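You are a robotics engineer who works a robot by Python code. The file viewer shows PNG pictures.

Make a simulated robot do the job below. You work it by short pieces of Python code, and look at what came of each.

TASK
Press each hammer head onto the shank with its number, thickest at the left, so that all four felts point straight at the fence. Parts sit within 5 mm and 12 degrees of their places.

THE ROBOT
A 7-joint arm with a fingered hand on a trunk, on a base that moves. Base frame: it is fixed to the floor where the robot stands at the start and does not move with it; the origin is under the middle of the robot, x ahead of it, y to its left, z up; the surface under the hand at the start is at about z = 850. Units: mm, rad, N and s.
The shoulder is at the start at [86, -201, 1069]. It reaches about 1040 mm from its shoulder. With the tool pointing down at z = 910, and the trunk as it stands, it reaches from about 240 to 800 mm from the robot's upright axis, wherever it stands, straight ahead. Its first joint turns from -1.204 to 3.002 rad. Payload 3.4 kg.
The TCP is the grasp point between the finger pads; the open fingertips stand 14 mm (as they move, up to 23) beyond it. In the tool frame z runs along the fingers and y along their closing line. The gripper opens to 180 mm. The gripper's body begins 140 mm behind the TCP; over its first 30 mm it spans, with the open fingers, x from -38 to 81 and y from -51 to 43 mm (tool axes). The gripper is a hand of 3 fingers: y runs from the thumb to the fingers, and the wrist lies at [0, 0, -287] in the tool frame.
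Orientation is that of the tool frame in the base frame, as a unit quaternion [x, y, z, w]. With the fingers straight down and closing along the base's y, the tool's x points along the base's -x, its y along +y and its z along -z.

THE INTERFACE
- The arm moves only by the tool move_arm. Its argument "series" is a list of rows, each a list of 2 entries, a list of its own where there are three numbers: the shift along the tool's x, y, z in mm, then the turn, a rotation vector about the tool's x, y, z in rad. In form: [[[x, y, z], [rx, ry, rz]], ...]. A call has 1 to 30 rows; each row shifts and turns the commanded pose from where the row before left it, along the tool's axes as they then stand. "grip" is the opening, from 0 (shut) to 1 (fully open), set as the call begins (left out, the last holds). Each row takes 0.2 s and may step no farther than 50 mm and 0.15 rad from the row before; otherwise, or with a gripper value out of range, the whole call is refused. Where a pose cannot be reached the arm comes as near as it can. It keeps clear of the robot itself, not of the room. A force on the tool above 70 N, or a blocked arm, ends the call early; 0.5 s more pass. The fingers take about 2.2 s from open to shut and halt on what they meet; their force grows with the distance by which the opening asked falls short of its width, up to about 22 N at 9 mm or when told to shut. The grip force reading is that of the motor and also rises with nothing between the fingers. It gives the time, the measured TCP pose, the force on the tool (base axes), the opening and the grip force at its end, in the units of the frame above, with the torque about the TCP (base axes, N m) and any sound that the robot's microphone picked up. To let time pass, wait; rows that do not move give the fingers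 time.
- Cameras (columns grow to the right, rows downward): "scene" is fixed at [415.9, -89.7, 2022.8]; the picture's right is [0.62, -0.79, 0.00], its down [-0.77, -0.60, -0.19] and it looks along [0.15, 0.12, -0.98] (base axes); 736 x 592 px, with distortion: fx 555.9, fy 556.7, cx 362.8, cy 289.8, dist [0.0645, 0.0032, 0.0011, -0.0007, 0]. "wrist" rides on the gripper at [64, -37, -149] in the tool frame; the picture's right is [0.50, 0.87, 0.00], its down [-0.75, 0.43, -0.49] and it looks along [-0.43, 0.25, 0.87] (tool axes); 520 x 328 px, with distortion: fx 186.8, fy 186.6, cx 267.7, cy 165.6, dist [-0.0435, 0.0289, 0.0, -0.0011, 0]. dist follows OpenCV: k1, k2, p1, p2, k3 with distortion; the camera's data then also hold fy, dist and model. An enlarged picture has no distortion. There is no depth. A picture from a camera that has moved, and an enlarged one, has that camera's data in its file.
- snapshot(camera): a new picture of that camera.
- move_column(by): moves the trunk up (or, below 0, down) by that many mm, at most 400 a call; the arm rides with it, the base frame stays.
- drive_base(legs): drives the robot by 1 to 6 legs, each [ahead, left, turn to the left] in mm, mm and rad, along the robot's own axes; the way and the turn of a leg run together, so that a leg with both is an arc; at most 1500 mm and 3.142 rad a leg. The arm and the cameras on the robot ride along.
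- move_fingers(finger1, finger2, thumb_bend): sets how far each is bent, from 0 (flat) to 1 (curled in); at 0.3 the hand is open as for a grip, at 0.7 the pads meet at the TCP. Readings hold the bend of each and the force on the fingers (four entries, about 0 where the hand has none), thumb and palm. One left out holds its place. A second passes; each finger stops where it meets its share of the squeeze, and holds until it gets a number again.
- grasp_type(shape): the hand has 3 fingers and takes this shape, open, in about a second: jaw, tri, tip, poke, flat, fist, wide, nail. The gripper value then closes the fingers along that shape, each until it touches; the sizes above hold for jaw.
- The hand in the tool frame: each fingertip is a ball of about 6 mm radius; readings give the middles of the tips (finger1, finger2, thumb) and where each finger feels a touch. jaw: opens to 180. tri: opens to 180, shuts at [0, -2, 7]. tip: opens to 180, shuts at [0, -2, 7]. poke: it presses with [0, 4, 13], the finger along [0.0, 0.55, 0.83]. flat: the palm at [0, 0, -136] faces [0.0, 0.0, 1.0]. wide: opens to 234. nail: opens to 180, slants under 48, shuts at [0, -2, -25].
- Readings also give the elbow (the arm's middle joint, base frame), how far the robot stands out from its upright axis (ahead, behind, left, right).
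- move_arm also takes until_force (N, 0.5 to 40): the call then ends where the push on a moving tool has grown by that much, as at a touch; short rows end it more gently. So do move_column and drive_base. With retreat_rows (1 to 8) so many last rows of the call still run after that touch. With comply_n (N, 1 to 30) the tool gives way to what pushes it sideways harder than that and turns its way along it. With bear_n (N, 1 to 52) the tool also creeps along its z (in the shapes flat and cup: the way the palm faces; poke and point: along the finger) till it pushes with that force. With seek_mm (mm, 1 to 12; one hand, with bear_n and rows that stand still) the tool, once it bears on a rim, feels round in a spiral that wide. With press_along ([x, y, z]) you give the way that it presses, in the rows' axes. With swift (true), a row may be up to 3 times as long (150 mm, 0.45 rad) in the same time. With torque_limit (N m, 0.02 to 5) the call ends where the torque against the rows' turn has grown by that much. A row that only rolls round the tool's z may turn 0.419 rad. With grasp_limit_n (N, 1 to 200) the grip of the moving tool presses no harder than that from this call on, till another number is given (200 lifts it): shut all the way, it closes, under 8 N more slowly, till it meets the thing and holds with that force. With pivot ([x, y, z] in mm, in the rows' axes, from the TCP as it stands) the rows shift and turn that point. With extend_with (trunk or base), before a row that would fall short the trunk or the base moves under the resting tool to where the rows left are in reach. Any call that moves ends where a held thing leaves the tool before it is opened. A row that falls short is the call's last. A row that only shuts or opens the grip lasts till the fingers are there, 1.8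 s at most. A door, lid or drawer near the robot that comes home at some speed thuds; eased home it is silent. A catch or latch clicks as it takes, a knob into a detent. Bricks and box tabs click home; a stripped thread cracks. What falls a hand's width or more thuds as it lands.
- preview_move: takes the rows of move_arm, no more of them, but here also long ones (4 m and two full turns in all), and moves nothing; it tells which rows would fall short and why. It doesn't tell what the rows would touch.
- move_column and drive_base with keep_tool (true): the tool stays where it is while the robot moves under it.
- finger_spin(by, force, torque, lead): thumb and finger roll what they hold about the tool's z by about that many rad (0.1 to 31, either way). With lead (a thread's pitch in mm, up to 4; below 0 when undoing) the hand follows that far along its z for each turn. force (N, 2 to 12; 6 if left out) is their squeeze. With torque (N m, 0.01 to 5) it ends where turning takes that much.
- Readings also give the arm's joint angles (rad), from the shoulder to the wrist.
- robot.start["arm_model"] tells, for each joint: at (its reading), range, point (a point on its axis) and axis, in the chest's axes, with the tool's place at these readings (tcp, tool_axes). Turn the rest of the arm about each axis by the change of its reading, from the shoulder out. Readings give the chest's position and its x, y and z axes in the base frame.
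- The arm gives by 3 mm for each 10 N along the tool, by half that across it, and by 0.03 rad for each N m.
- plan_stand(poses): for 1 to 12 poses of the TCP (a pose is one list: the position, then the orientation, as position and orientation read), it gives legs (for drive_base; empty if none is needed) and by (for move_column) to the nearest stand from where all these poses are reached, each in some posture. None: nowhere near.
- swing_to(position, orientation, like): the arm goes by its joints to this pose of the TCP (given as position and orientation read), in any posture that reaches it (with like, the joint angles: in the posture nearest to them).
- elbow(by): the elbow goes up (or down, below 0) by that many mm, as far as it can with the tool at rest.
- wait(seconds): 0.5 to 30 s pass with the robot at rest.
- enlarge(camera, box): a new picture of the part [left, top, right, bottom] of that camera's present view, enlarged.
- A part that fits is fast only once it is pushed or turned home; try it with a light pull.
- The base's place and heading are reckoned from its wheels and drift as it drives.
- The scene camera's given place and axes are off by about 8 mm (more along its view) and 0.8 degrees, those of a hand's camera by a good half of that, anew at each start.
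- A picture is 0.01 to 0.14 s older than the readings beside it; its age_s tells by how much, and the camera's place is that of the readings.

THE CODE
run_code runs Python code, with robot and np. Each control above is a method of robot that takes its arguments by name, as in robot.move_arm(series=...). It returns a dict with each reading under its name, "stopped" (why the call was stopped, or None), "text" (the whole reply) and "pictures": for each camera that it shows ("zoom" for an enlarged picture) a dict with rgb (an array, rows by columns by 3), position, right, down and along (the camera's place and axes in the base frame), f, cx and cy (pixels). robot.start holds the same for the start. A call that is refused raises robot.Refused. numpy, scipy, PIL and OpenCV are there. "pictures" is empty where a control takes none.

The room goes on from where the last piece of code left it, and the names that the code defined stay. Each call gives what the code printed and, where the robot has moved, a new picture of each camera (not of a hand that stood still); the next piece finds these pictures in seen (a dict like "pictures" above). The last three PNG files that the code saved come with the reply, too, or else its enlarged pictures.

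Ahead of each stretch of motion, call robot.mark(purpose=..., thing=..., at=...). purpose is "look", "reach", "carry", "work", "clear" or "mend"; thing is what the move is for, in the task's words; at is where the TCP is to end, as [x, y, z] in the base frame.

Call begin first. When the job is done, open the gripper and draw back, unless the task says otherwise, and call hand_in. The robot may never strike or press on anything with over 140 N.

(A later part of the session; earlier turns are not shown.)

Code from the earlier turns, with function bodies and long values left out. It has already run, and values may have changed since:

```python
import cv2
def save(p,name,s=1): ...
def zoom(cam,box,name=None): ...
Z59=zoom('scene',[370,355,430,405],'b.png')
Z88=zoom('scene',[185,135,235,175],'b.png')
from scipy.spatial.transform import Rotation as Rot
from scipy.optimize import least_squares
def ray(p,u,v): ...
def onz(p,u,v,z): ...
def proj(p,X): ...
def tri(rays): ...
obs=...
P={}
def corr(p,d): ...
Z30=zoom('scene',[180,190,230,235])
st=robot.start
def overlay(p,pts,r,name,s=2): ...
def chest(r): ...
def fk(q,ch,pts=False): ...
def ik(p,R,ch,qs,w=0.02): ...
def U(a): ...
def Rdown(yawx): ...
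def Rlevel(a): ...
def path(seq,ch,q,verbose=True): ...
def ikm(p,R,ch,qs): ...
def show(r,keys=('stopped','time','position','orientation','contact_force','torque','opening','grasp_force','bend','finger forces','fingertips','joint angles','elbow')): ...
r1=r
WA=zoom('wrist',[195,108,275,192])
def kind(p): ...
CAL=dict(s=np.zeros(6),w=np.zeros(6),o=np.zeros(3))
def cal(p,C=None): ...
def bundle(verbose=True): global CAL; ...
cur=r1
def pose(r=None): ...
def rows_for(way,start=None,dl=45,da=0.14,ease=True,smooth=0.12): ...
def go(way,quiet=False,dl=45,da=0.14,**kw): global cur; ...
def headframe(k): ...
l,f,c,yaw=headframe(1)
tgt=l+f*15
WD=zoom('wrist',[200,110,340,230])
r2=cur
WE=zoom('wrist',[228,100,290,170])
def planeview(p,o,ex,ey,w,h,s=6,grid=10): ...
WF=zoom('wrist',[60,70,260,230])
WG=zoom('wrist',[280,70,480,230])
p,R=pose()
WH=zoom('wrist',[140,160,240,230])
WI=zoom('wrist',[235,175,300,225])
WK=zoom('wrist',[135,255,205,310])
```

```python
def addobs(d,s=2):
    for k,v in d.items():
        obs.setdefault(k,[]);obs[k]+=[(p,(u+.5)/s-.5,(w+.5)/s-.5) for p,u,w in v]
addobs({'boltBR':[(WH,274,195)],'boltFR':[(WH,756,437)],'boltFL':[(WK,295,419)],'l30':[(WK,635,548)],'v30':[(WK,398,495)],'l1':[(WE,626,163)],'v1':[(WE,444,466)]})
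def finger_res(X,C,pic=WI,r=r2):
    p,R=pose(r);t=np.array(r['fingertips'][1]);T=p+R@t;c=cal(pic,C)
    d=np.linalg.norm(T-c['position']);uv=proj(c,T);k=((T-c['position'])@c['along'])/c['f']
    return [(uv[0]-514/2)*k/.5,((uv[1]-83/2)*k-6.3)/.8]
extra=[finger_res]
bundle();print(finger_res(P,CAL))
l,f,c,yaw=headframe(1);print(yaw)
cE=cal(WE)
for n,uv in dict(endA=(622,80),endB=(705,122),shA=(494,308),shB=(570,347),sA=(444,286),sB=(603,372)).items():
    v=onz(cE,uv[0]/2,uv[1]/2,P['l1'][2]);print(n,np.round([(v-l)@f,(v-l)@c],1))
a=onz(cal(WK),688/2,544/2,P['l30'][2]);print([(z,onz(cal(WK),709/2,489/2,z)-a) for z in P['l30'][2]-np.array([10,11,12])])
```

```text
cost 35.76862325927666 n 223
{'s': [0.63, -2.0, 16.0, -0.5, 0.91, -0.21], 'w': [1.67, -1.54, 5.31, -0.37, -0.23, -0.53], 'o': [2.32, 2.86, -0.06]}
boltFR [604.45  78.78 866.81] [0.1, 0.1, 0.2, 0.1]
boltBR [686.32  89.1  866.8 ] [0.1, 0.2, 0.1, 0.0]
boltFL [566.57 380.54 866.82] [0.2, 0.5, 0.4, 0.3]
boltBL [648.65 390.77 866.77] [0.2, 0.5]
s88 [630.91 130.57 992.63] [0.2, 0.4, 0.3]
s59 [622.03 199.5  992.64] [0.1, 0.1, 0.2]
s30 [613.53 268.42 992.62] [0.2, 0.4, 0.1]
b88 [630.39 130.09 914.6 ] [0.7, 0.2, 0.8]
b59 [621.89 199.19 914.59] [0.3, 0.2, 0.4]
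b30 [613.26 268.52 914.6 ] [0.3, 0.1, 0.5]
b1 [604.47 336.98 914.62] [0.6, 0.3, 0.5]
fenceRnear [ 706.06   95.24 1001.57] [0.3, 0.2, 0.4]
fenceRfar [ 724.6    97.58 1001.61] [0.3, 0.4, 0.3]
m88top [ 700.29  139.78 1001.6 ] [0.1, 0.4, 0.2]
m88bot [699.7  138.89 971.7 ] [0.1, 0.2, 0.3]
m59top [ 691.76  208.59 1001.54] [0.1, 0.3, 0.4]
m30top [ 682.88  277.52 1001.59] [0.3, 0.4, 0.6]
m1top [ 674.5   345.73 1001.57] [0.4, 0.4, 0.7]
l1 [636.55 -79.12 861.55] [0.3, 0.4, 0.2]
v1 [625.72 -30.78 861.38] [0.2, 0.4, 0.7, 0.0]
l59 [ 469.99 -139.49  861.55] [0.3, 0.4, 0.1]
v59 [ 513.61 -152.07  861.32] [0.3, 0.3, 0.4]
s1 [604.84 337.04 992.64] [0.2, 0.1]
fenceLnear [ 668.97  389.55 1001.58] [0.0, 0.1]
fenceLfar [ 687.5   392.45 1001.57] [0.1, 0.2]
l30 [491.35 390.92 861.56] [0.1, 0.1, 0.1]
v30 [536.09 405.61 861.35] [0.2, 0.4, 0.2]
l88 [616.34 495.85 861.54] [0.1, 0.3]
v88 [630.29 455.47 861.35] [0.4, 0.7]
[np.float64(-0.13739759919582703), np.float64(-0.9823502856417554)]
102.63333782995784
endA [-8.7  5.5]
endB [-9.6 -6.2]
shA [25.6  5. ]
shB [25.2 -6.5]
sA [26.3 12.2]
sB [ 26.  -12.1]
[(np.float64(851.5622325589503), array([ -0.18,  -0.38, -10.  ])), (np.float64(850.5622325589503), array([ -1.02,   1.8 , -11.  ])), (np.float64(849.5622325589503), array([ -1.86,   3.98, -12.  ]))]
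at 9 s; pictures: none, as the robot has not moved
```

```python
def outline(k,pic,z=None):
    l,f,c,yaw=headframe(k);o=l+13*f
    if z: o[2]=z
    im=planeview(cal(pic),o,f,-c,(-30,70),(-25,25),s=10,grid=0)
    m=(im.min(2)>205).astype(np.uint8);m[:,:410]=0
    lo={};
    for x in range(15,62,3):
        col=np.where(m[:,(x+30)*10])[0]
        if len(col): lo[x]=(round(25-col.min()/10,1),round(25-col.max()/10,1))
    return lo,planeview(cal(pic),o,f,-c,(-30,70),(-25,25),s=10)
ims=[]
for k,pic in [(1,WE),(30,Z30),(59,Z59),(88,Z88)]:
    lo,im=outline(k,pic);print(k,{a:(float(b[0]),float(b[1])) for a,b in lo.items()});ims.append(im)
save(np.vstack([np.hstack(ims[:2]),np.hstack(ims[2:])]),'a.png',.7)
```

```text
1 {15: (12.7, -12.4), 18: (13.6, -13.3), 21: (14.4, -14.3), 24: (15.3, -15.2), 27: (15.8, -15.6), 30: (16.1, -15.8), 33: (16.4, -16.2), 36: (16.7, -16.5), 39: (16.2, -15.8), 42: (15.7, -15.2), 45: (14.9, -14.6), 48: (13.5, -13.1), 51: (11.6, -11.3), 54: (9.5, -9.2), 57: (6.4, -6.0), 60: (0.4, -0.1)}
30 {15: (10.4, -10.2), 18: (11.3, -11.0), 21: (12.0, -11.8), 24: (12.9, -12.6), 27: (13.1, -12.8), 30: (13.3, -13.1), 33: (13.6, -13.4), 36: (13.5, -13.2), 39: (12.9, -12.7), 42: (12.4, -12.1), 45: (11.2, -10.9), 48: (9.5, -9.2), 51: (7.5, -7.3), 54: (4.7, -4.4)}
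59 {15: (8.0, -8.4), 18: (8.8, -9.0), 21: (9.5, -9.7), 24: (10.1, -10.4), 27: (10.3, -10.5), 30: (10.5, -10.7), 33: (10.7, -11.0), 36: (10.3, -10.5), 39: (9.8, -10.0), 42: (9.1, -9.2), 45: (7.7, -7.7), 48: (6.1, -6.1), 51: (3.6, -3.7)}
88 {15: (5.9, -5.8), 18: (6.6, -6.3), 21: (7.1, -6.9), 24: (7.5, -7.2), 27: (7.6, -7.3), 30: (7.8, -7.5), 33: (7.7, -7.3), 36: (7.2, -6.9), 39: (6.7, -6.3), 42: (5.5, -5.1), 45: (4.1, -3.7), 48: (1.5, -1.5)}
at 9 s; pictures: a.png
```

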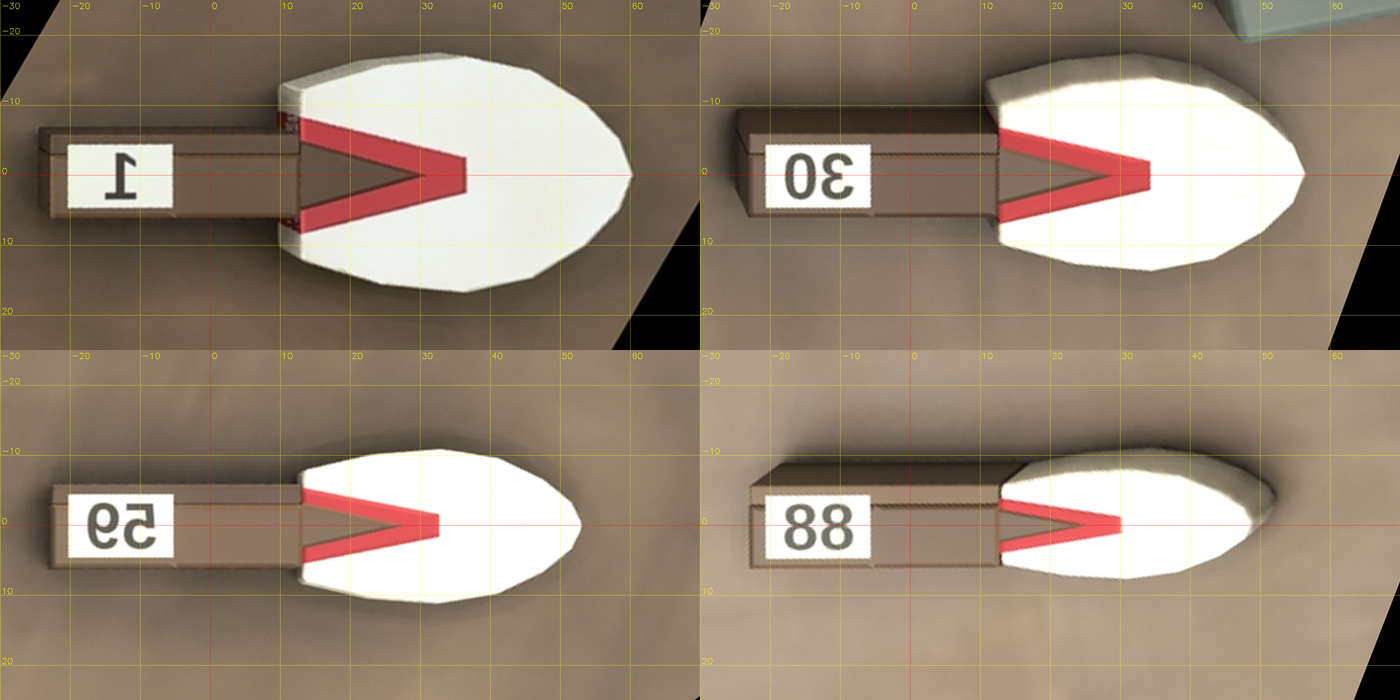

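```python
def bend(r): return round(0.3+(96-r)/224,4)
def fingers(r1=None,r2=None,rt=None):
    global cur
    kw={n:bend(v) for n,v in (('finger1',r1),('finger2',r2),('thumb_bend',rt)) if v is not None}
    cur=robot.move_fingers(**kw);t=np.array(cur['fingertips'])
    print('r',np.hypot(t[:,0],t[:,1]),'z',t[:,2]);show(cur,('stopped','position','contact_force','grasp_force','bend','finger forces','fingertips'))
    return cur
l,f,c,yaw=headframe(1)
g=l+13*f-3*c;g[2]=871
robot.mark(purpose='reach',thing='hammer head 1',at=[g[0],g[1],866])
fingers(26,46,20.5)
go([(g,Rdown(yaw+180))],dl=18)
WL=zoom('wrist',[205,115,325,225]);save(WL,'a.png',2)
```

```text
r [28.11 47.39 21.4 ] z [6.6 7.4 8.1]
stopped None; position [630.4, -65.3, 940.7]; contact_force [-0.5, 0.0, -0.2]; grasp_force 0.0; bend [0.61, 0.52, 0.63]; finger forces [0.1, 0.0, 0.1, 0.0, 0.0, 0.1]; fingertips [[24.2, 14.3, 6.6], [-41.1, 23.6, 7.4], [-0.4, -21.4, 8.1]]; 
stopped None; time 12.2; position [632.1, -70.2, 874.3]; orientation [0.78, -0.626, 0.001, 0.001]; contact_force [-0.1, -1.4, 0.2]; torque [-0.03, -0.02, -0.01]; opening 28.2; grasp_force 0.2; bend [0.61, 0.52, 0.63]; finger forces [0.1, 0.0, 0.0, 0.1, 0.1, 0.0]; fingertips [[24.2, 14.3, 6.6], [-41.1, 23.6, 7.4], [-0.4, -21.4, 8.1]]; joint angles [1.89, 0.913, -2.208, 1.117, -1.236, 1.265, -0.117]; elbow [291.3, -132.8, 1263.5]; 
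rows 5 err [ 1.32 -3.11  3.3 ] [-0.16 -0.02 -0.13]
at 12 s; pictures: scene, wrist, a.png
```

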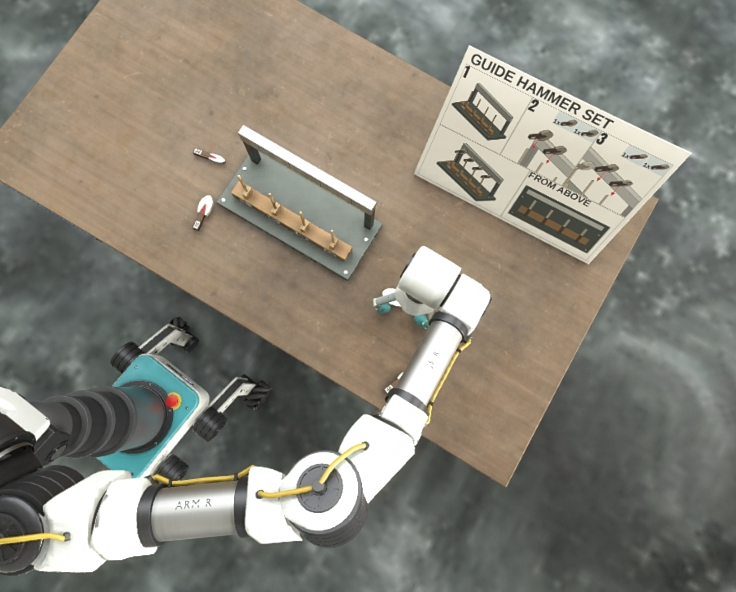

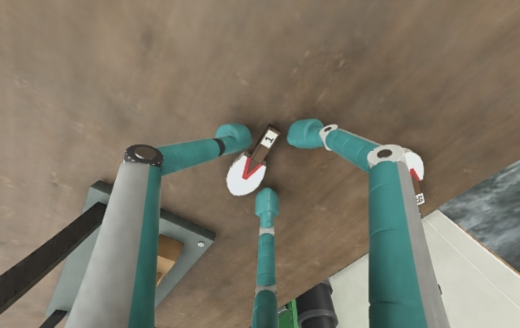

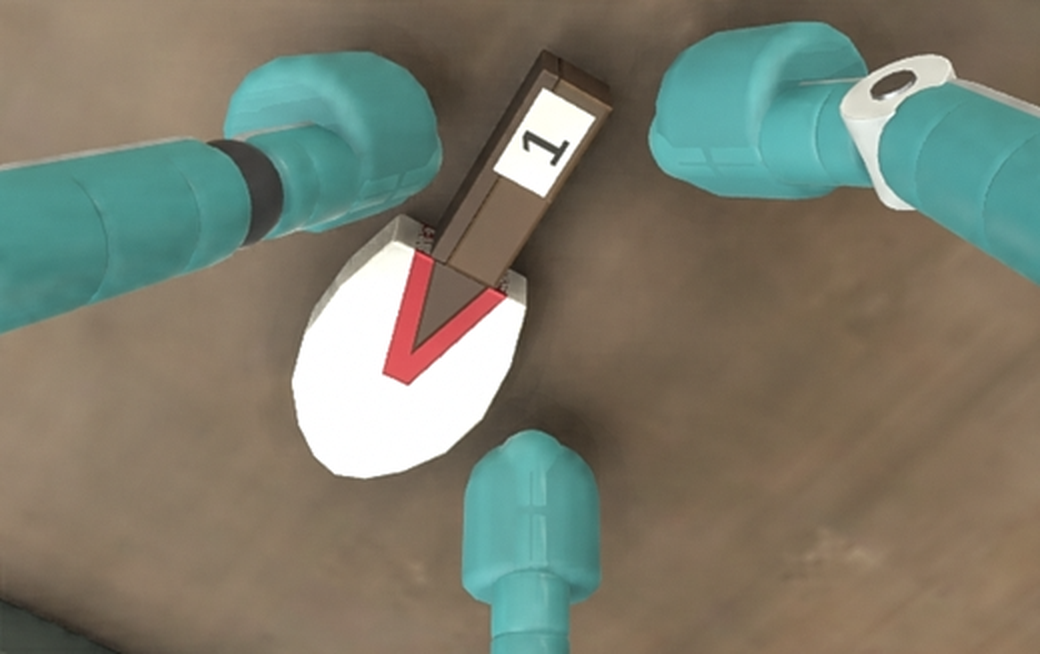

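```python
def axes(p): return np.array([p['right'],p['down'],p['along']],float).T
w0=st['pictures']['wrist'];p0,R0m=pose(st)
print(R0m.T@(w0['position']-p0),R0m.T@axes(w0))
MR=Rot.from_matrix(R0m.T@axes(w0)).as_matrix();MP=R0m.T@(w0['position']-p0)
def tool_of(pic):
    R=Rot.from_matrix(axes(pic)).as_matrix()@MR.T;return pic['position']-R@MP,R
for n in 'WA WD WE WH WI WK WL'.split(): print(n,tool_of(globals()[n])[0],globals()[n]['age_s'])
s=robot.snapshot(camera='wrist');print(s['text'],tool_of(s['pictures']['wrist'])[0])
```

```text
[  65.6   -38.5  -149.42] [[ 0.5  -0.75 -0.43]
 [ 0.87  0.44  0.24]
 [ 0.   -0.49  0.87]]
WA [ 484.16  151.38 1235.8 ] 0.037
WD [628.3  -67.13 938.8 ] 0.045
WE [628.3  -67.13 938.8 ] 0.045
WH [628.3  -67.13 938.8 ] 0.045
WI [628.3  -67.13 938.8 ] 0.045
WK [628.3  -67.13 938.8 ] 0.045
WL [628.44 -68.86 871.57] 0.024
taken [628.44 -68.86 871.57]
at 12 s; pictures: none, as the robot has not moved
```

```python
a=np.radians(29.55);al=np.array([-np.sin(a)*.8660,np.sin(a)*.5,np.cos(a)]);rt=np.array([.5,.8660,0])
MR=Rot.from_matrix(np.array([rt,np.cross(al,rt),al]).T).as_matrix();MP=np.array([64.1,-37,-149.])
for pic,r in [(w0,st),(WA,r1),(WD,r2),(WL,cur)]:
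    p,R=tool_of(pic);pr,Rr=pose(r);print(p,p-pr,np.degrees(Rot.from_matrix(Rr.T@R).as_rotvec()), fk(np.array(r['joint angles']),chest(r))[0]-p)
WM=zoom('wrist',[170,220,230,265]);save(WM,'a.png',2)
WN=zoom('wrist',[222,118,290,202]);save(WN,'b.png',2)
WO=zoom('wrist',[385,145,445,215]);save(WO,'c.png',2)
```

```text
[ 481.8  -208.89 1238.5 ] [-1.2  -2.09  0.4 ] [ 0.21 -0.11  0.03] [-5.22  5.89  3.44]
[ 482.96  149.29 1236.21] [-0.74 -0.71 -2.89] [ 0.24  0.05 -0.  ] [-3.7   5.72  4.06]
[630.6  -67.84 939.21] [-0.5   0.46  0.51] [ 0.02 -0.03 -0.12] [-1.36  2.73  4.38]
[630.74 -69.57 871.98] [-1.36  0.63 -2.32] [ 0.04  0.11 -0.08] [-2.09  1.44  4.35]
at 12 s; pictures: a.png, b.png, c.png
```

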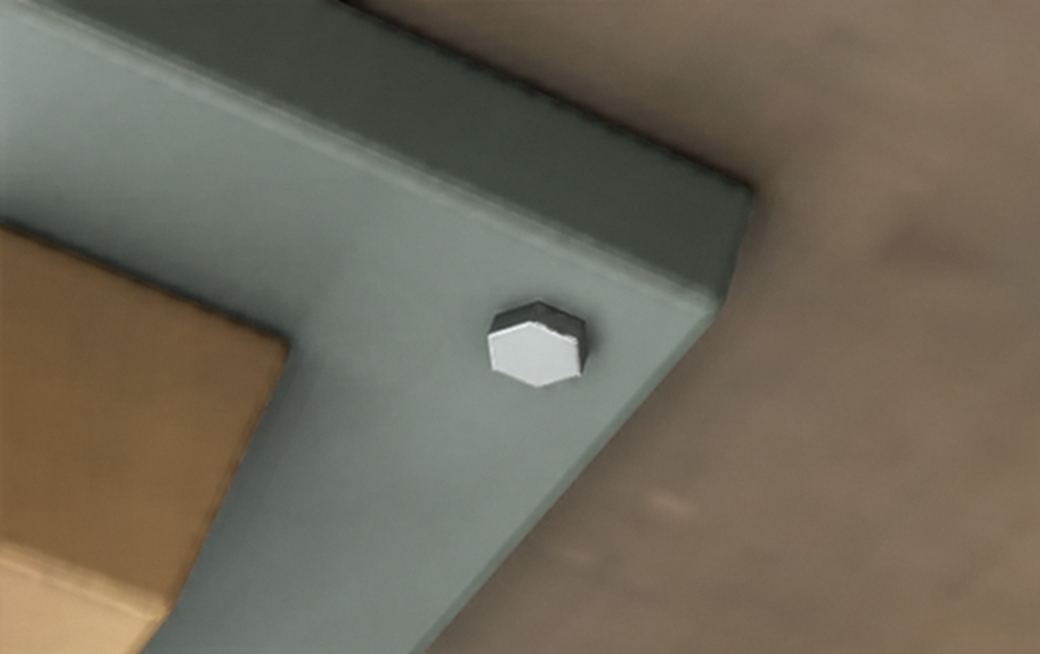

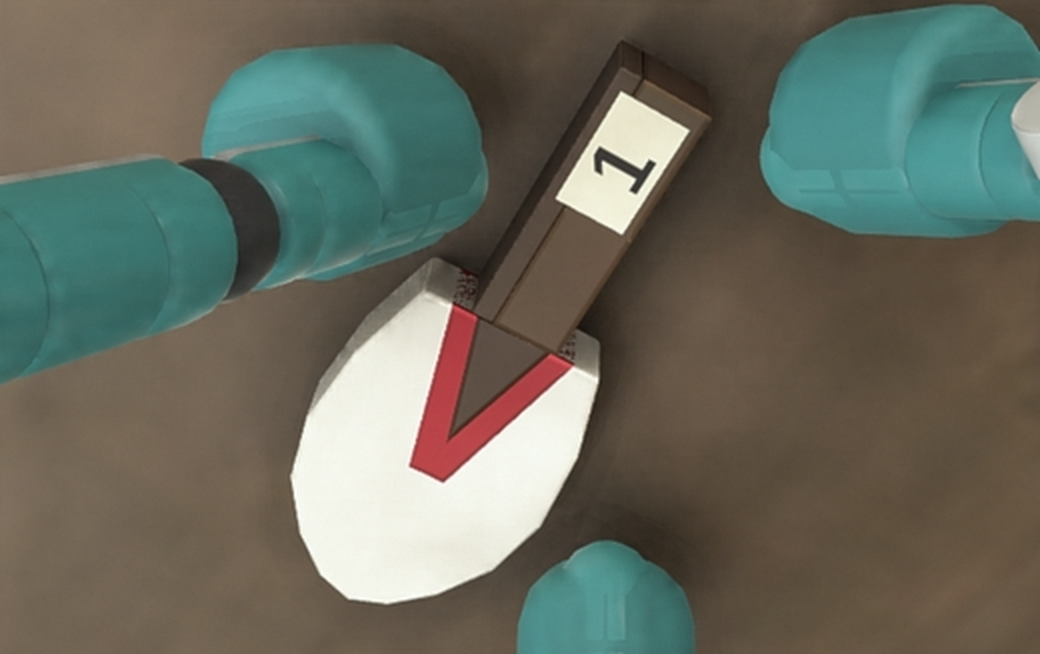

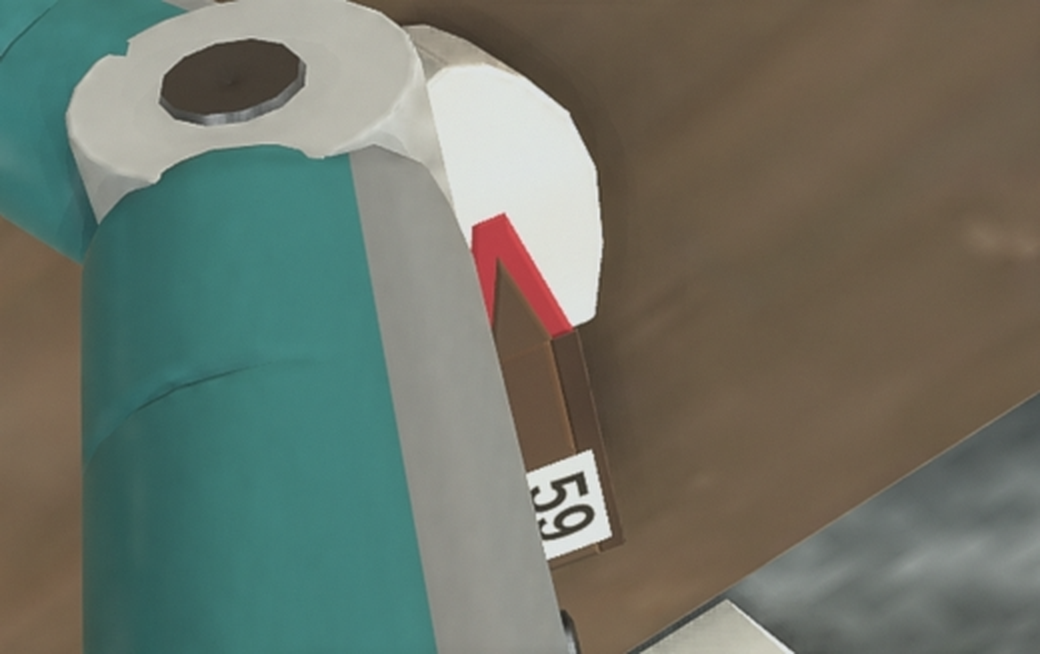

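```python
addobs({'boltFR':[(WM,535,353)],'l1':[(WN,623,163)],'v1':[(WN,426,474)],'v59':[(WO,488,220)]})
def finger_res(X,C,pic=WI,r=r2):
    p,R=tool_of(pic);t=np.array(r['fingertips'][1]);T=p+R@t;c=cal(pic,C)
    uv=proj(c,T);k=((T-c['position'])@c['along'])/c['f']
    return [(uv[0]-514/2)*k/.5,((uv[1]-83/2)*k-6.3)/.8]
extra=[finger_res]
bundle();print(finger_res(P,CAL))
def pose(r=None):
    r=r or cur
    if r is cur and 'wrist' in r.get('pictures',{}): return tool_of(r['pictures']['wrist'])
    if r is cur: return tool_of(robot.snapshot(camera='wrist')['pictures']['wrist'])
    return np.array(r['position'],float),Rot.from_quat(r['orientation']).as_matrix()
l,f,c,yaw=headframe(1);p,R=pose();print(yaw,p,'hole in tool',R.T@(l+13*f-p))
```

```text
cost 36.729993146457964 n 231
{'s': [1.45, -2.72, 13.06, -0.55, 0.85, -0.25], 'w': [1.81, -0.78, 3.94, -0.3, -0.16, -0.54], 'o': [2.59, 1.93, -0.06]}
boltFR [604.05  79.   866.83] [0.1, 0.1, 0.2, 0.4, 0.5]
boltBR [686.1   89.47 866.85] [0.1, 0.2, 0.1, 0.2]
boltFL [565.84 381.54 866.87] [0.2, 0.5, 0.5, 0.2]
boltBL [648.1  391.81 866.82] [0.3, 0.5]
s88 [630.66 130.91 993.04] [0.2, 0.5, 0.4]
s59 [621.71 200.01 993.05] [0.1, 0.1, 0.2]
s30 [613.15 269.09 993.02] [0.2, 0.4, 0.2]
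b88 [630.07 130.45 914.78] [0.7, 0.2, 0.8]
b59 [621.51 199.71 914.77] [0.3, 0.2, 0.4]
b30 [612.8  269.21 914.78] [0.3, 0.2, 0.5]
b1 [603.94 337.85 914.8 ] [0.6, 0.3, 0.5]
fenceRnear [ 706.05   95.56 1001.86] [0.3, 0.2, 0.4]
fenceRfar [ 724.62   97.92 1001.89] [0.3, 0.4, 0.3]
m88top [ 700.24  140.2  1001.89] [0.1, 0.4, 0.2]
m88bot [699.62 139.32 971.89] [0.1, 0.1, 0.3]
m59top [ 691.64  209.18 1001.83] [0.1, 0.3, 0.4]
m30top [ 682.69  278.28 1001.88] [0.3, 0.4, 0.6]
m1top [ 674.25  346.67 1001.86] [0.4, 0.4, 0.8]
l1 [636.3  -79.29 861.64] [0.3, 0.3, 0.3, 0.1]
v1 [625.44 -30.77 861.41] [0.2, 0.4, 0.7, 0.2, 0.2]
l59 [ 469.42 -139.91  861.65] [0.3, 0.4, 0.1]
v59 [ 513.18 -152.48  861.36] [0.2, 0.3, 0.3, 0.1]
s1 [604.38 337.88 993.05] [0.2, 0.1]
fenceLnear [ 668.68  390.59 1001.86] [0.0, 0.0]
fenceLfar [ 687.24  393.5  1001.86] [0.1, 0.2]
l30 [490.41 391.88 861.65] [0.1, 0.2, 0.1]
v30 [535.27 406.65 861.39] [0.2, 0.4, 0.1]
l88 [615.64 497.11 861.64] [0.1, 0.3]
v88 [629.66 456.65 861.39] [0.4, 0.7]
[np.float64(-0.5799460452938909), np.float64(-0.7159001668574616)]
102.61592595290938 [630.74 -69.57 871.98] hole in tool [-2.35 -3.3  10.33]
at 12 s; pictures: none, as the robot has not moved
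```

```python
def mv(rows,quiet=False,**kw):
    global cur
    rows=[[list(map(float,r[:3])),list(map(float,r[3:6])) if len(r)>3 else [0,0,0]] for r in rows]
    cur=robot.move_arm(series=rows,**kw)
    if not quiet: show(cur);print('pic pose',pose()[0])
    return cur
mv([(-2.3,-.3,3),(0,0,2),(0,0,1.5),(0,0,1),(0,0,1)],until_force=2.5)
print(cur['text'])
WN2=zoom('wrist',[222,118,290,202]);save(WN2,'b.png',2)
```

```text
stopped None; time 13.6; position [631.9, -67.3, 864.6]; orientation [0.78, -0.626, 0.001, 0.001]; contact_force [0.7, -0.1, 0.1]; torque [0.04, 0.01, -0.02]; opening 28.2; grasp_force 0.0; bend [0.61, 0.52, 0.63]; finger forces [0.1, 0.0, 0.0, 0.0, 0.1, 0.0]; fingertips [[24.2, 14.3, 6.6], [-41.1, 23.6, 7.4], [-0.4, -21.4, 8.1]]; joint angles [1.852, 0.916, -2.161, 1.115, -1.265, 1.269, -0.106]; elbow [291.1, -134.6, 1254.6]; 
pic pose [631.58 -68.01 864.4 ]
time: 13.6
position: [631.9, -67.3, 864.6]
orientation: [0.78, -0.626, 0.001, 0.001]
contact_force: [0.7, -0.1, 0.1]
torque: [0.04, 0.01, -0.02]
opening: 28.2
grasp_force: 0.0
shape: fingers
bend: [0.61, 0.52, 0.63]
finger forces: [0.1, 0.0, 0.0, 0.0, 0.1, 0.0]
fingertips: [[24.2, 14.3, 6.6], [-41.1, 23.6, 7.4], [-0.4, -21.4, 8.1]]
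joint angles: [1.852, 0.916, -2.161, 1.115, -1.265, 1.269, -0.106]
elbow: [291.1, -134.6, 1254.6]
joints allow a turn about the tool's z of: [3.142, -2.793]
trunk travel left (down, up): [-320.0, 223.0]
robot x, y, heading: [-0.2, 356.8, 0.001]
stands out: [704.0, 260.0, 259.0, 577.0]
chest position: [23.0, 349.2, 1213.2]
chest axes: [[0.9982, 0.0009, -0.0594], [-0.0005, 1.0, 0.0056], [0.0594, -0.0055, 0.9982]]
at 14 s; pictures: scene, wrist, b.png
```

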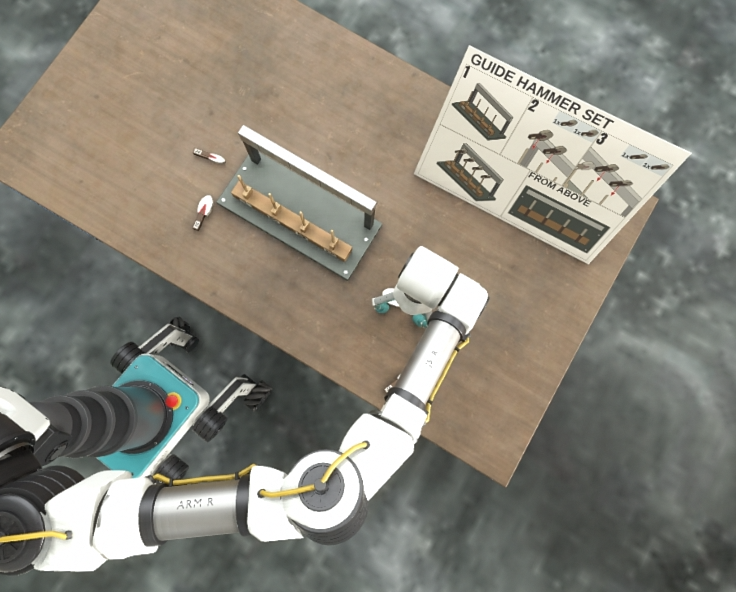

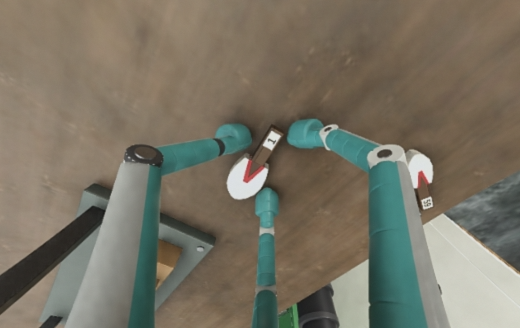

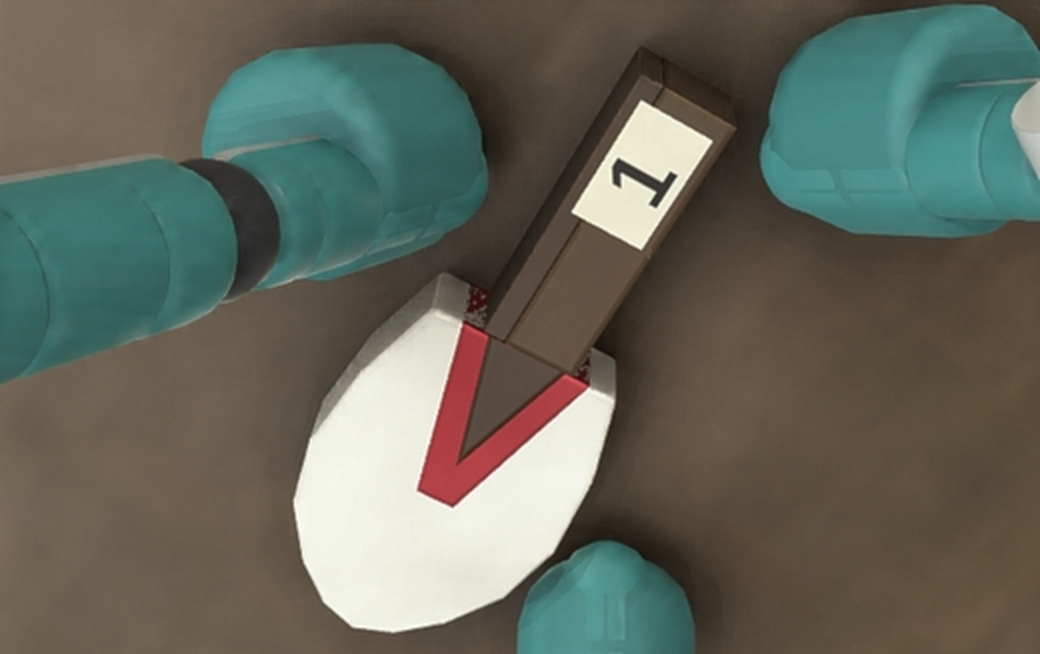

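```python
mv([(0,0,1)]*5,until_force=2.5)
WN3=zoom('wrist',[222,118,290,202]);save(WN3,'b.png',2)
```

```text
stopped stopped in row 3: the force on the tool changed by as much as was asked; the commanded pose now lies on the row's line, as far along as the tool got; time 14.7; position [632.1, -66.0, 865.1]; orientation [0.78, -0.626, 0.001, 0.001]; contact_force [-0.2, -1.3, 0.8]; torque [0.01, 0.03, 0.02]; opening 26.5; grasp_force 0.3; bend [0.62, 0.52, 0.63]; finger forces [0.1, 1.0, 0.0, 0.0, 0.0, 0.0]; fingertips [[22.1, 13.3, 6.8], [-40.9, 24.2, 7.3], [0.7, -21.0, 6.7]]; joint angles [1.852, 0.916, -2.159, 1.115, -1.265, 1.271, -0.105]; elbow [294.2, -131.6, 1255.5]; 
pic pose [631.06 -66.28 864.42]
at 15 s; pictures: scene, wrist, b.png
```

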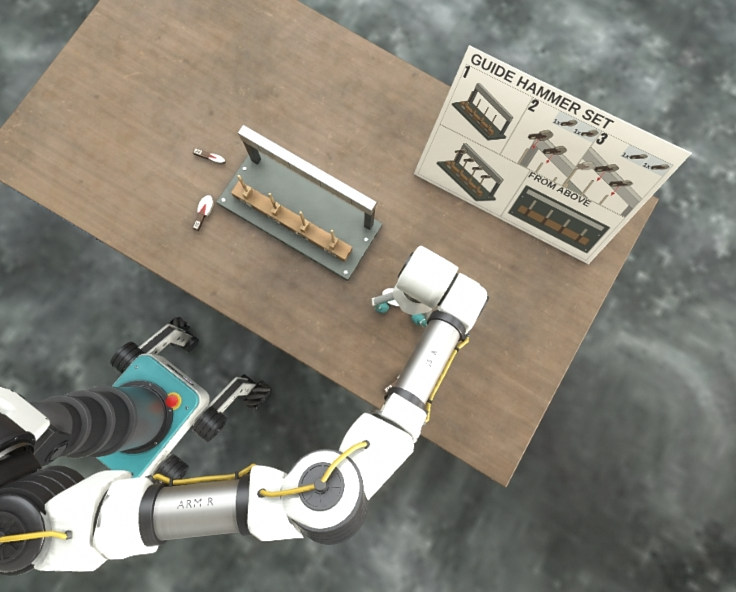

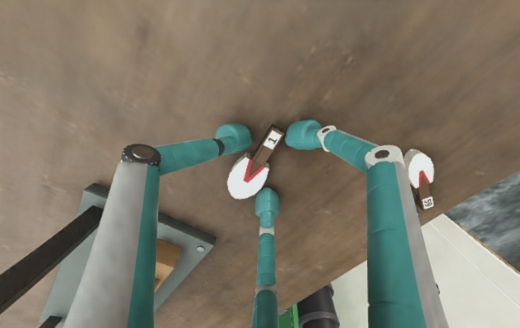

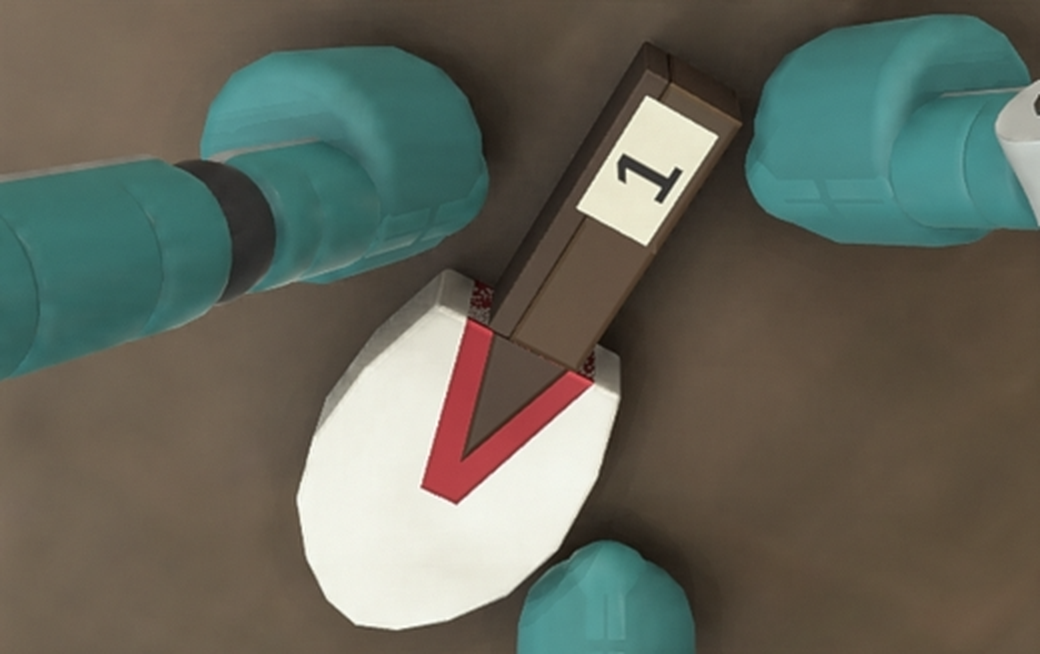

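```python
fingers(12,33,8.5);print(cur['text'])
WN4=zoom('wrist',[222,118,290,202]);save(WN4,'b.png',2)
```

```text
r [15.35 32.59 10.12] z [7.9 7.7 8.4]
stopped None; position [631.6, -65.7, 865.6]; contact_force [0.1, 0.1, 0.7]; grasp_force 12.6; bend [0.66, 0.59, 0.69]; finger forces [10.0, 3.1, 0.1, 0.0, 12.8, 0.1]; fingertips [[11.1, 10.6, 7.9], [-26.9, 18.4, 7.7], [-0.6, -10.1, 8.4]]; 
time: 15.9
position: [631.6, -65.7, 865.6]
orientation: [0.78, -0.626, 0.001, 0.0]
contact_force: [0.1, 0.1, 0.7]
mean force: [0.68, 0.1, 1.8]
torque: [-0.02, 0.0, -0.01]
opening: 8.2
grasp_force: 12.6
shape: fingers
bend: [0.66, 0.59, 0.69]
finger forces: [10.0, 3.1, 0.1, 0.0, 12.8, 0.1]
fingertips: [[11.1, 10.6, 7.9], [-26.9, 18.4, 7.7], [-0.6, -10.1, 8.4]]
touch: [[12.4, 5.8, 8.8], [-26.8, 13.8, 6.6], [-0.3, -6.1, 8.8]]
joint angles: [1.854, 0.918, -2.159, 1.121, -1.267, 1.269, -0.103]
elbow: [293.5, -131.7, 1253.3]
trunk travel left (down, up): [-320.0, 222.0]
robot x, y, heading: [-0.1, 356.8, 0.001]
stands out: [699.0, 260.0, 259.0, 577.0]
chest position: [22.7, 349.5, 1213.2]
chest axes: [[0.9982, 0.0008, -0.0592], [-0.0005, 1.0, 0.0053], [0.0592, -0.0053, 0.9982]]
at 16 s; pictures: scene, wrist, b.png
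```

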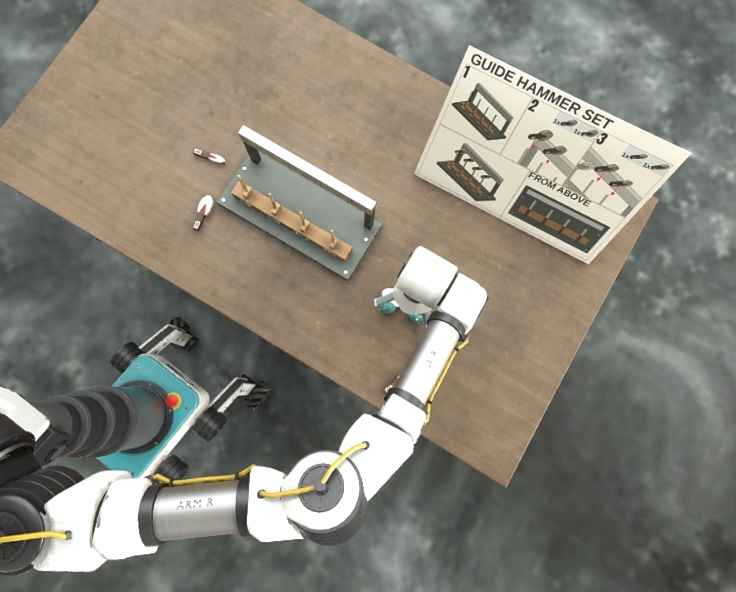

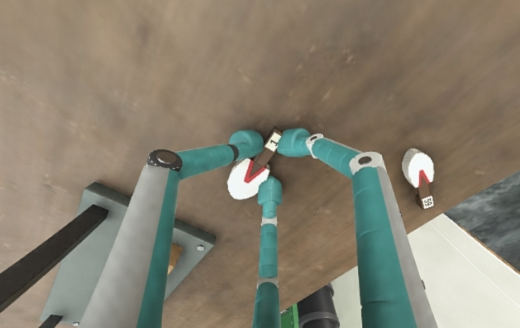

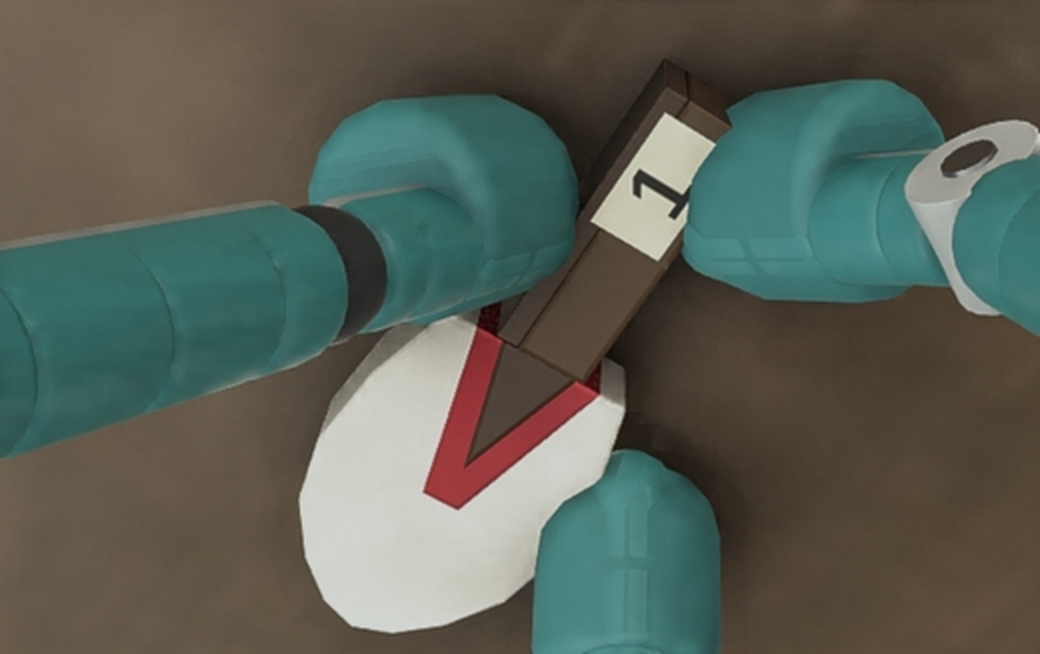

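```python
rg1=cur
def tocam(pic):
    """calibrated camera in the tool frame"""
    p,R=tool_of(pic);c=cal(pic);q=dict(c);q['position']=R.T@(c['position']-p)
    for n in('right','down','along'): q[n]=R.T@c[n]
    return q
def h2(uv): return ((uv[0]+.5)/2-.5,(uv[1]+.5)/2-.5)
# model of the top face from the picture at the touch (top face at tool z 3.8)
t3=tocam(WN3)
pts3=dict(lA=(647,95),lB=(718,136),lC=(645,245),lD=(576,208),vA=(422,487),vB=(456,504),tri=(463,458),rA=(469,320),rB=(594,383),eA=(648,69),eB=(740,123))
X3={k:onz(t3,*h2(v),3.8) for k,v in pts3.items()}
lc=(X3['lA']+X3['lB']+X3['lC']+X3['lD'])/4;vt=(X3['vA']+X3['vB'])/2;f_=(vt-lc)/np.linalg.norm(vt-lc);c_=np.cross(f_,[0,0,-1])
print(lc,vt,np.linalg.norm(vt-lc),'bundle',np.linalg.norm(P['v1']-P['l1']))
M1={k:np.array([(v-lc)@f_-13,(v-lc)@c_,5]) for k,v in X3.items()};print(M1)
t4=tocam(WN4)
pts4=dict(lA=(666,112),lC=(660,260),lD=(592,220),vA=(424,491),vB=(459,509),tri=(467,466),rA=(477,328),rB=(600,395),eA=(667,88))
X4={k:onz(t4,*h2(v),3.8) for k,v in pts4.items()};print(X4)
def pnp(cam,M,pts,x0,prior=None,sig=.7):
    def f(x):
        R=Rot.from_rotvec(x[3:]).as_matrix()@x0[1]
        r=np.concatenate([(proj(cam,x[:3]+R@M[k])-h2(v))/sig for k,v in pts.items()])
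        return np.r_[r,prior(x[:3],R)] if prior else r
    s=least_squares(f,np.r_[x0[0],0,0,0]);R=Rot.from_rotvec(s.x[3:]).as_matrix()@x0[1]
    cov=np.linalg.inv(s.jac.T@s.jac)
    print('pos',s.x[:3],'+-',np.sqrt(np.diag(cov))[:3],'rot deg',np.degrees(s.x[3:]),'+-',np.degrees(np.sqrt(np.diag(cov))[3:]),'rms',np.sqrt(np.mean(s.fun**2)).round(2))
    return s.x[:3],R
# head axes (f,c,n') in the tool frame; n' = up when lying
RH=np.array([[-1,0,0],[0,-1,0],[0,0,-1.]]).T
hp,hR=pnp(t4,M1,pts4,(np.array([0,0,8.8]),RH))
```

```text
[13.31 -1.97  3.8 ] [-36.77  -1.96   3.8 ] 50.08560672623804 bundle 49.725722646619616
{'lA': array([-20.62,   4.46,   5.  ]), 'lB': array([-20.57,  -4.55,   5.  ]), 'lC': array([-5.42, -4.43,  5.  ]), 'lD': array([-5.39,  4.52,  5.  ]), 'vA': array([37.02,  2.41,  5.  ]), 'vB': array([37.15, -2.41,  5.  ]), 'tri': array([30.59,  0.01,  5.  ]), 'rA': array([13.2 ,  8.26,  5.  ]), 'rB': array([13.14, -8.51,  5.  ]), 'eA': array([-23.12,   5.85,   5.  ]), 'eB': array([-23.02,  -5.8 ,   5.  ])}
{'lA': array([20.34, -3.7 ,  3.8 ]), 'lC': array([5.  , 4.89, 3.8 ]), 'lD': array([ 5.35, -4.23,  3.8 ]), 'vA': array([-37.12,  -3.89,   3.8 ]), 'vB': array([-37.33,   1.13,   3.8 ]), 'tri': array([-31.07,  -1.  ,   3.8 ]), 'rA': array([-13.35,  -8.93,   3.8 ]), 'rB': array([-13.9 ,   7.99,   3.8 ]), 'eA': array([22.68, -5.  ,  3.8 ])}
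pos [ 0.1  -0.19  7.75] +- [0.65 0.35 1.4 ] rot deg [-0.03  1.05  1.93] +- [1.34 0.98 0.23] rms 0.8
at 16 s; pictures: none, as the robot has not moved
```

```python
def Rtilt(a,t):
    """level direction a, pitched t degrees up from pointing down (t=90 is level)"""
    return Rdown(a+270)@Rot.from_rotvec([np.radians(t),0,0]).as_matrix()
print(np.abs(Rtilt(30,90)-Rlevel(30)).max())
p,R=pose()
def carry_way(k,a,up=22):
    p,R=pose();S=P[f's{k}'];end=S+[0,0,6+up]-Rlevel(a)@[0,0,8.5]
    return end
for a in (25,32,40):
    end=carry_way(1,a)
    way=[(p+[0,0,45],R),([605,10,1050],Rtilt(a-8,22)),([590,200,1085],Rtilt(a,62)),(end+[-4,-6,30],Rlevel(a)),(end,Rlevel(a))]
    rows,ps=rows_for(way);print(a,len(rows),robot.preview_move(series=rows)['text'])
    q=path([(str(i),)+w for i,w in enumerate([(np.array(a_,float),b_) for a_,b_ in way])],chest(cur),np.array(cur['joint angles']))
```

```text
2.220446049250313e-16
25 16 every row is in reach
fingertips at the last pose, as now bent (base frame): [[609.0, 327.0, 1013.0], [592.0, 361.0, 1004.0], [604.0, 337.0, 1033.0]]
0 [ 1.91  0.92 -2.15  1.11 -1.26  1.34 -0.12] err 0.0 max 0.0 elbow [ 288. -137. 1267.]
1 [ 2.2   1.19 -2.04  1.63 -1.41  1.25  0.11] err 0.0 max 0.0 elbow [ 190. -193. 1292.]
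2 [ 2.07  1.28 -1.91  2.26 -2.17  0.69  0.89] err 0.0 max 0.0 elbow [ 169. -207. 1263.]
3 [ 0.17  0.47 -0.25  2.33 -2.84  0.68  0.26] err 0.1 max 0.3 elbow [110. -14. 871.]
4 [ 0.12  0.42 -0.26  2.27 -2.84  0.6   0.18] err 0.0 max 0.0 elbow [ 91.   2. 860.]
32 16 every row is in reach
fingertips at the last pose, as now bent (base frame): [[610.0, 327.0, 1013.0], [589.0, 359.0, 1004.0], [604.0, 336.0, 1033.0]]
0 [ 1.91  0.92 -2.15  1.11 -1.26  1.34 -0.12] err 0.0 max 0.0 elbow [ 288. -137. 1267.]
1 [ 2.18  1.19 -2.02  1.6  -1.36  1.25 -0.05] err 0.0 max 0.0 elbow [ 189. -194. 1288.]
2 [ 2.06  1.33 -1.94  2.17 -1.93  0.54  0.54] err 0.0 max 0.0 elbow [ 154. -213. 1252.]
3 [ 0.35  0.78 -0.44  2.29 -2.84  0.55  0.58] err 0.1 max 0.2 elbow [ 150. -108.  950.]
4 [ 0.28  0.72 -0.43  2.24 -2.84  0.48  0.48] err 0.0 max 0.0 elbow [134. -90. 927.]
40 16 every row is in reach
fingertips at the last pose, as now bent (base frame): [[611.0, 328.0, 1013.0], [586.0, 356.0, 1004.0], [604.0, 336.0, 1033.0]]
0 [ 1.91  0.92 -2.15  1.11 -1.26  1.34 -0.12] err 0.0 max 0.0 elbow [ 288. -137. 1267.]
1 [ 2.15  1.2  -2.    1.56 -1.3   1.26 -0.24] err 0.0 max 0.0 elbow [ 190. -195. 1284.]
2 [ 2.01  1.36 -1.98  2.07 -1.51  0.42 -0.  ] err 0.0 max 0.0 elbow [ 146. -217. 1241.]
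3 [ 0.6   1.   -0.7   2.23 -2.84  0.34  0.81] err 0.1 max 0.1 elbow [ 176. -159. 1031.]
4 [ 0.51  0.94 -0.67  2.17 -2.84  0.29  0.72] err 0.0 max 0.0 elbow [ 168. -146. 1004.]
at 16 s; pictures: scene, wrist
```

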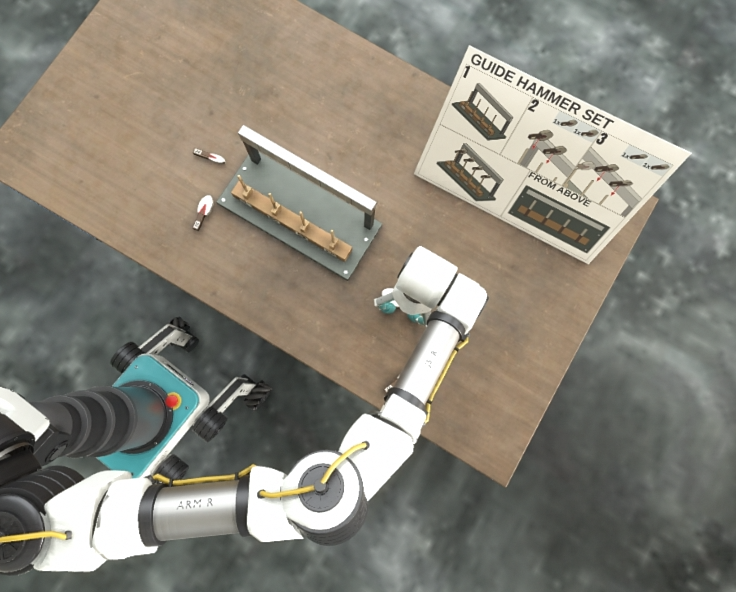

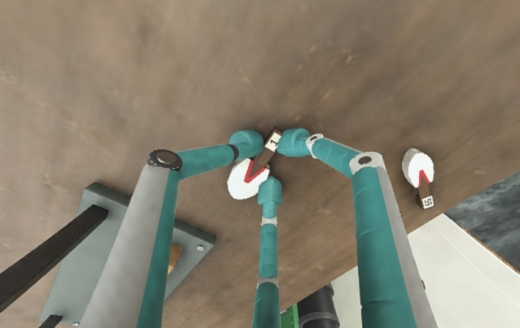

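```python
a=32;p,R=pose();end=carry_way(1,a,up=20)
robot.mark(purpose='carry',thing='hammer head 1',at=(end-[0,0,29]).tolist())
way=[(p+[0,0,12],R),(p+[0,0,50],R),([605,10,1045],Rtilt(a-8,25)),([590,200,1075],Rtilt(a,68)),(end+[-4,-8,25],Rlevel(a)),(end,Rlevel(a))]
go(way,dl=40,da=.12);print(cur['text'])
WP=zoom('wrist',[215,110,325,215]);save(WP,'a.png',2)
SP=zoom('scene',[210,140,290,220],'b.png')
```

```text
stopped None; time 21.4; position [597.4, 334.2, 1020.4]; orientation [-0.616, 0.345, -0.342, 0.62]; contact_force [-0.3, -0.2, 0.1]; torque [-0.01, -0.01, -0.01]; opening 8.0; grasp_force 11.0; bend [0.66, 0.59, 0.68]; finger forces [7.7, 3.2, 0.0, 0.1, 10.9, 0.0]; fingertips [[13.1, 6.7, 6.7], [-25.1, 19.3, 6.4], [0.5, -11.5, 7.7]]; joint angles [0.26, 0.703, -0.428, 2.224, -2.855, 0.459, 0.473]; elbow [127.8, -84.2, 932.4]; 
rows 18 err [ 0.25 -0.17  0.5 ] [ 0.33  0.07 -0.08]
time: 21.4
position: [597.4, 334.2, 1020.4]
orientation: [-0.616, 0.345, -0.342, 0.62]
contact_force: [-0.3, -0.2, 0.1]
torque: [-0.01, -0.01, -0.01]
opening: 8.0
grasp_force: 11.0
shape: fingers
bend: [0.66, 0.59, 0.68]
finger forces: [7.7, 3.2, 0.0, 0.1, 10.9, 0.0]
fingertips: [[13.1, 6.7, 6.7], [-25.1, 19.3, 6.4], [0.5, -11.5, 7.7]]
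touch: [[12.6, 2.7, 7.4], [-26.0, 14.1, 6.4], [0.4, -8.2, 7.2]]
joint angles: [0.26, 0.703, -0.428, 2.224, -2.855, 0.459, 0.473]
elbow: [127.8, -84.2, 932.4]
joints allow a turn about the tool's z of: [2.967, -3.491]
trunk travel left (down, up): [-328.0, 214.0]
robot x, y, heading: [-0.2, 356.8, 0.001]
stands out: [619.0, 260.0, 259.0, 526.0]
chest position: [19.2, 351.5, 1221.6]
chest axes: [[0.9986, 0.0007, -0.0523], [-0.0005, 1.0, 0.0042], [0.0523, -0.0042, 0.9986]]
at 21 s; pictures: scene, wrist, a.png, b.png
```

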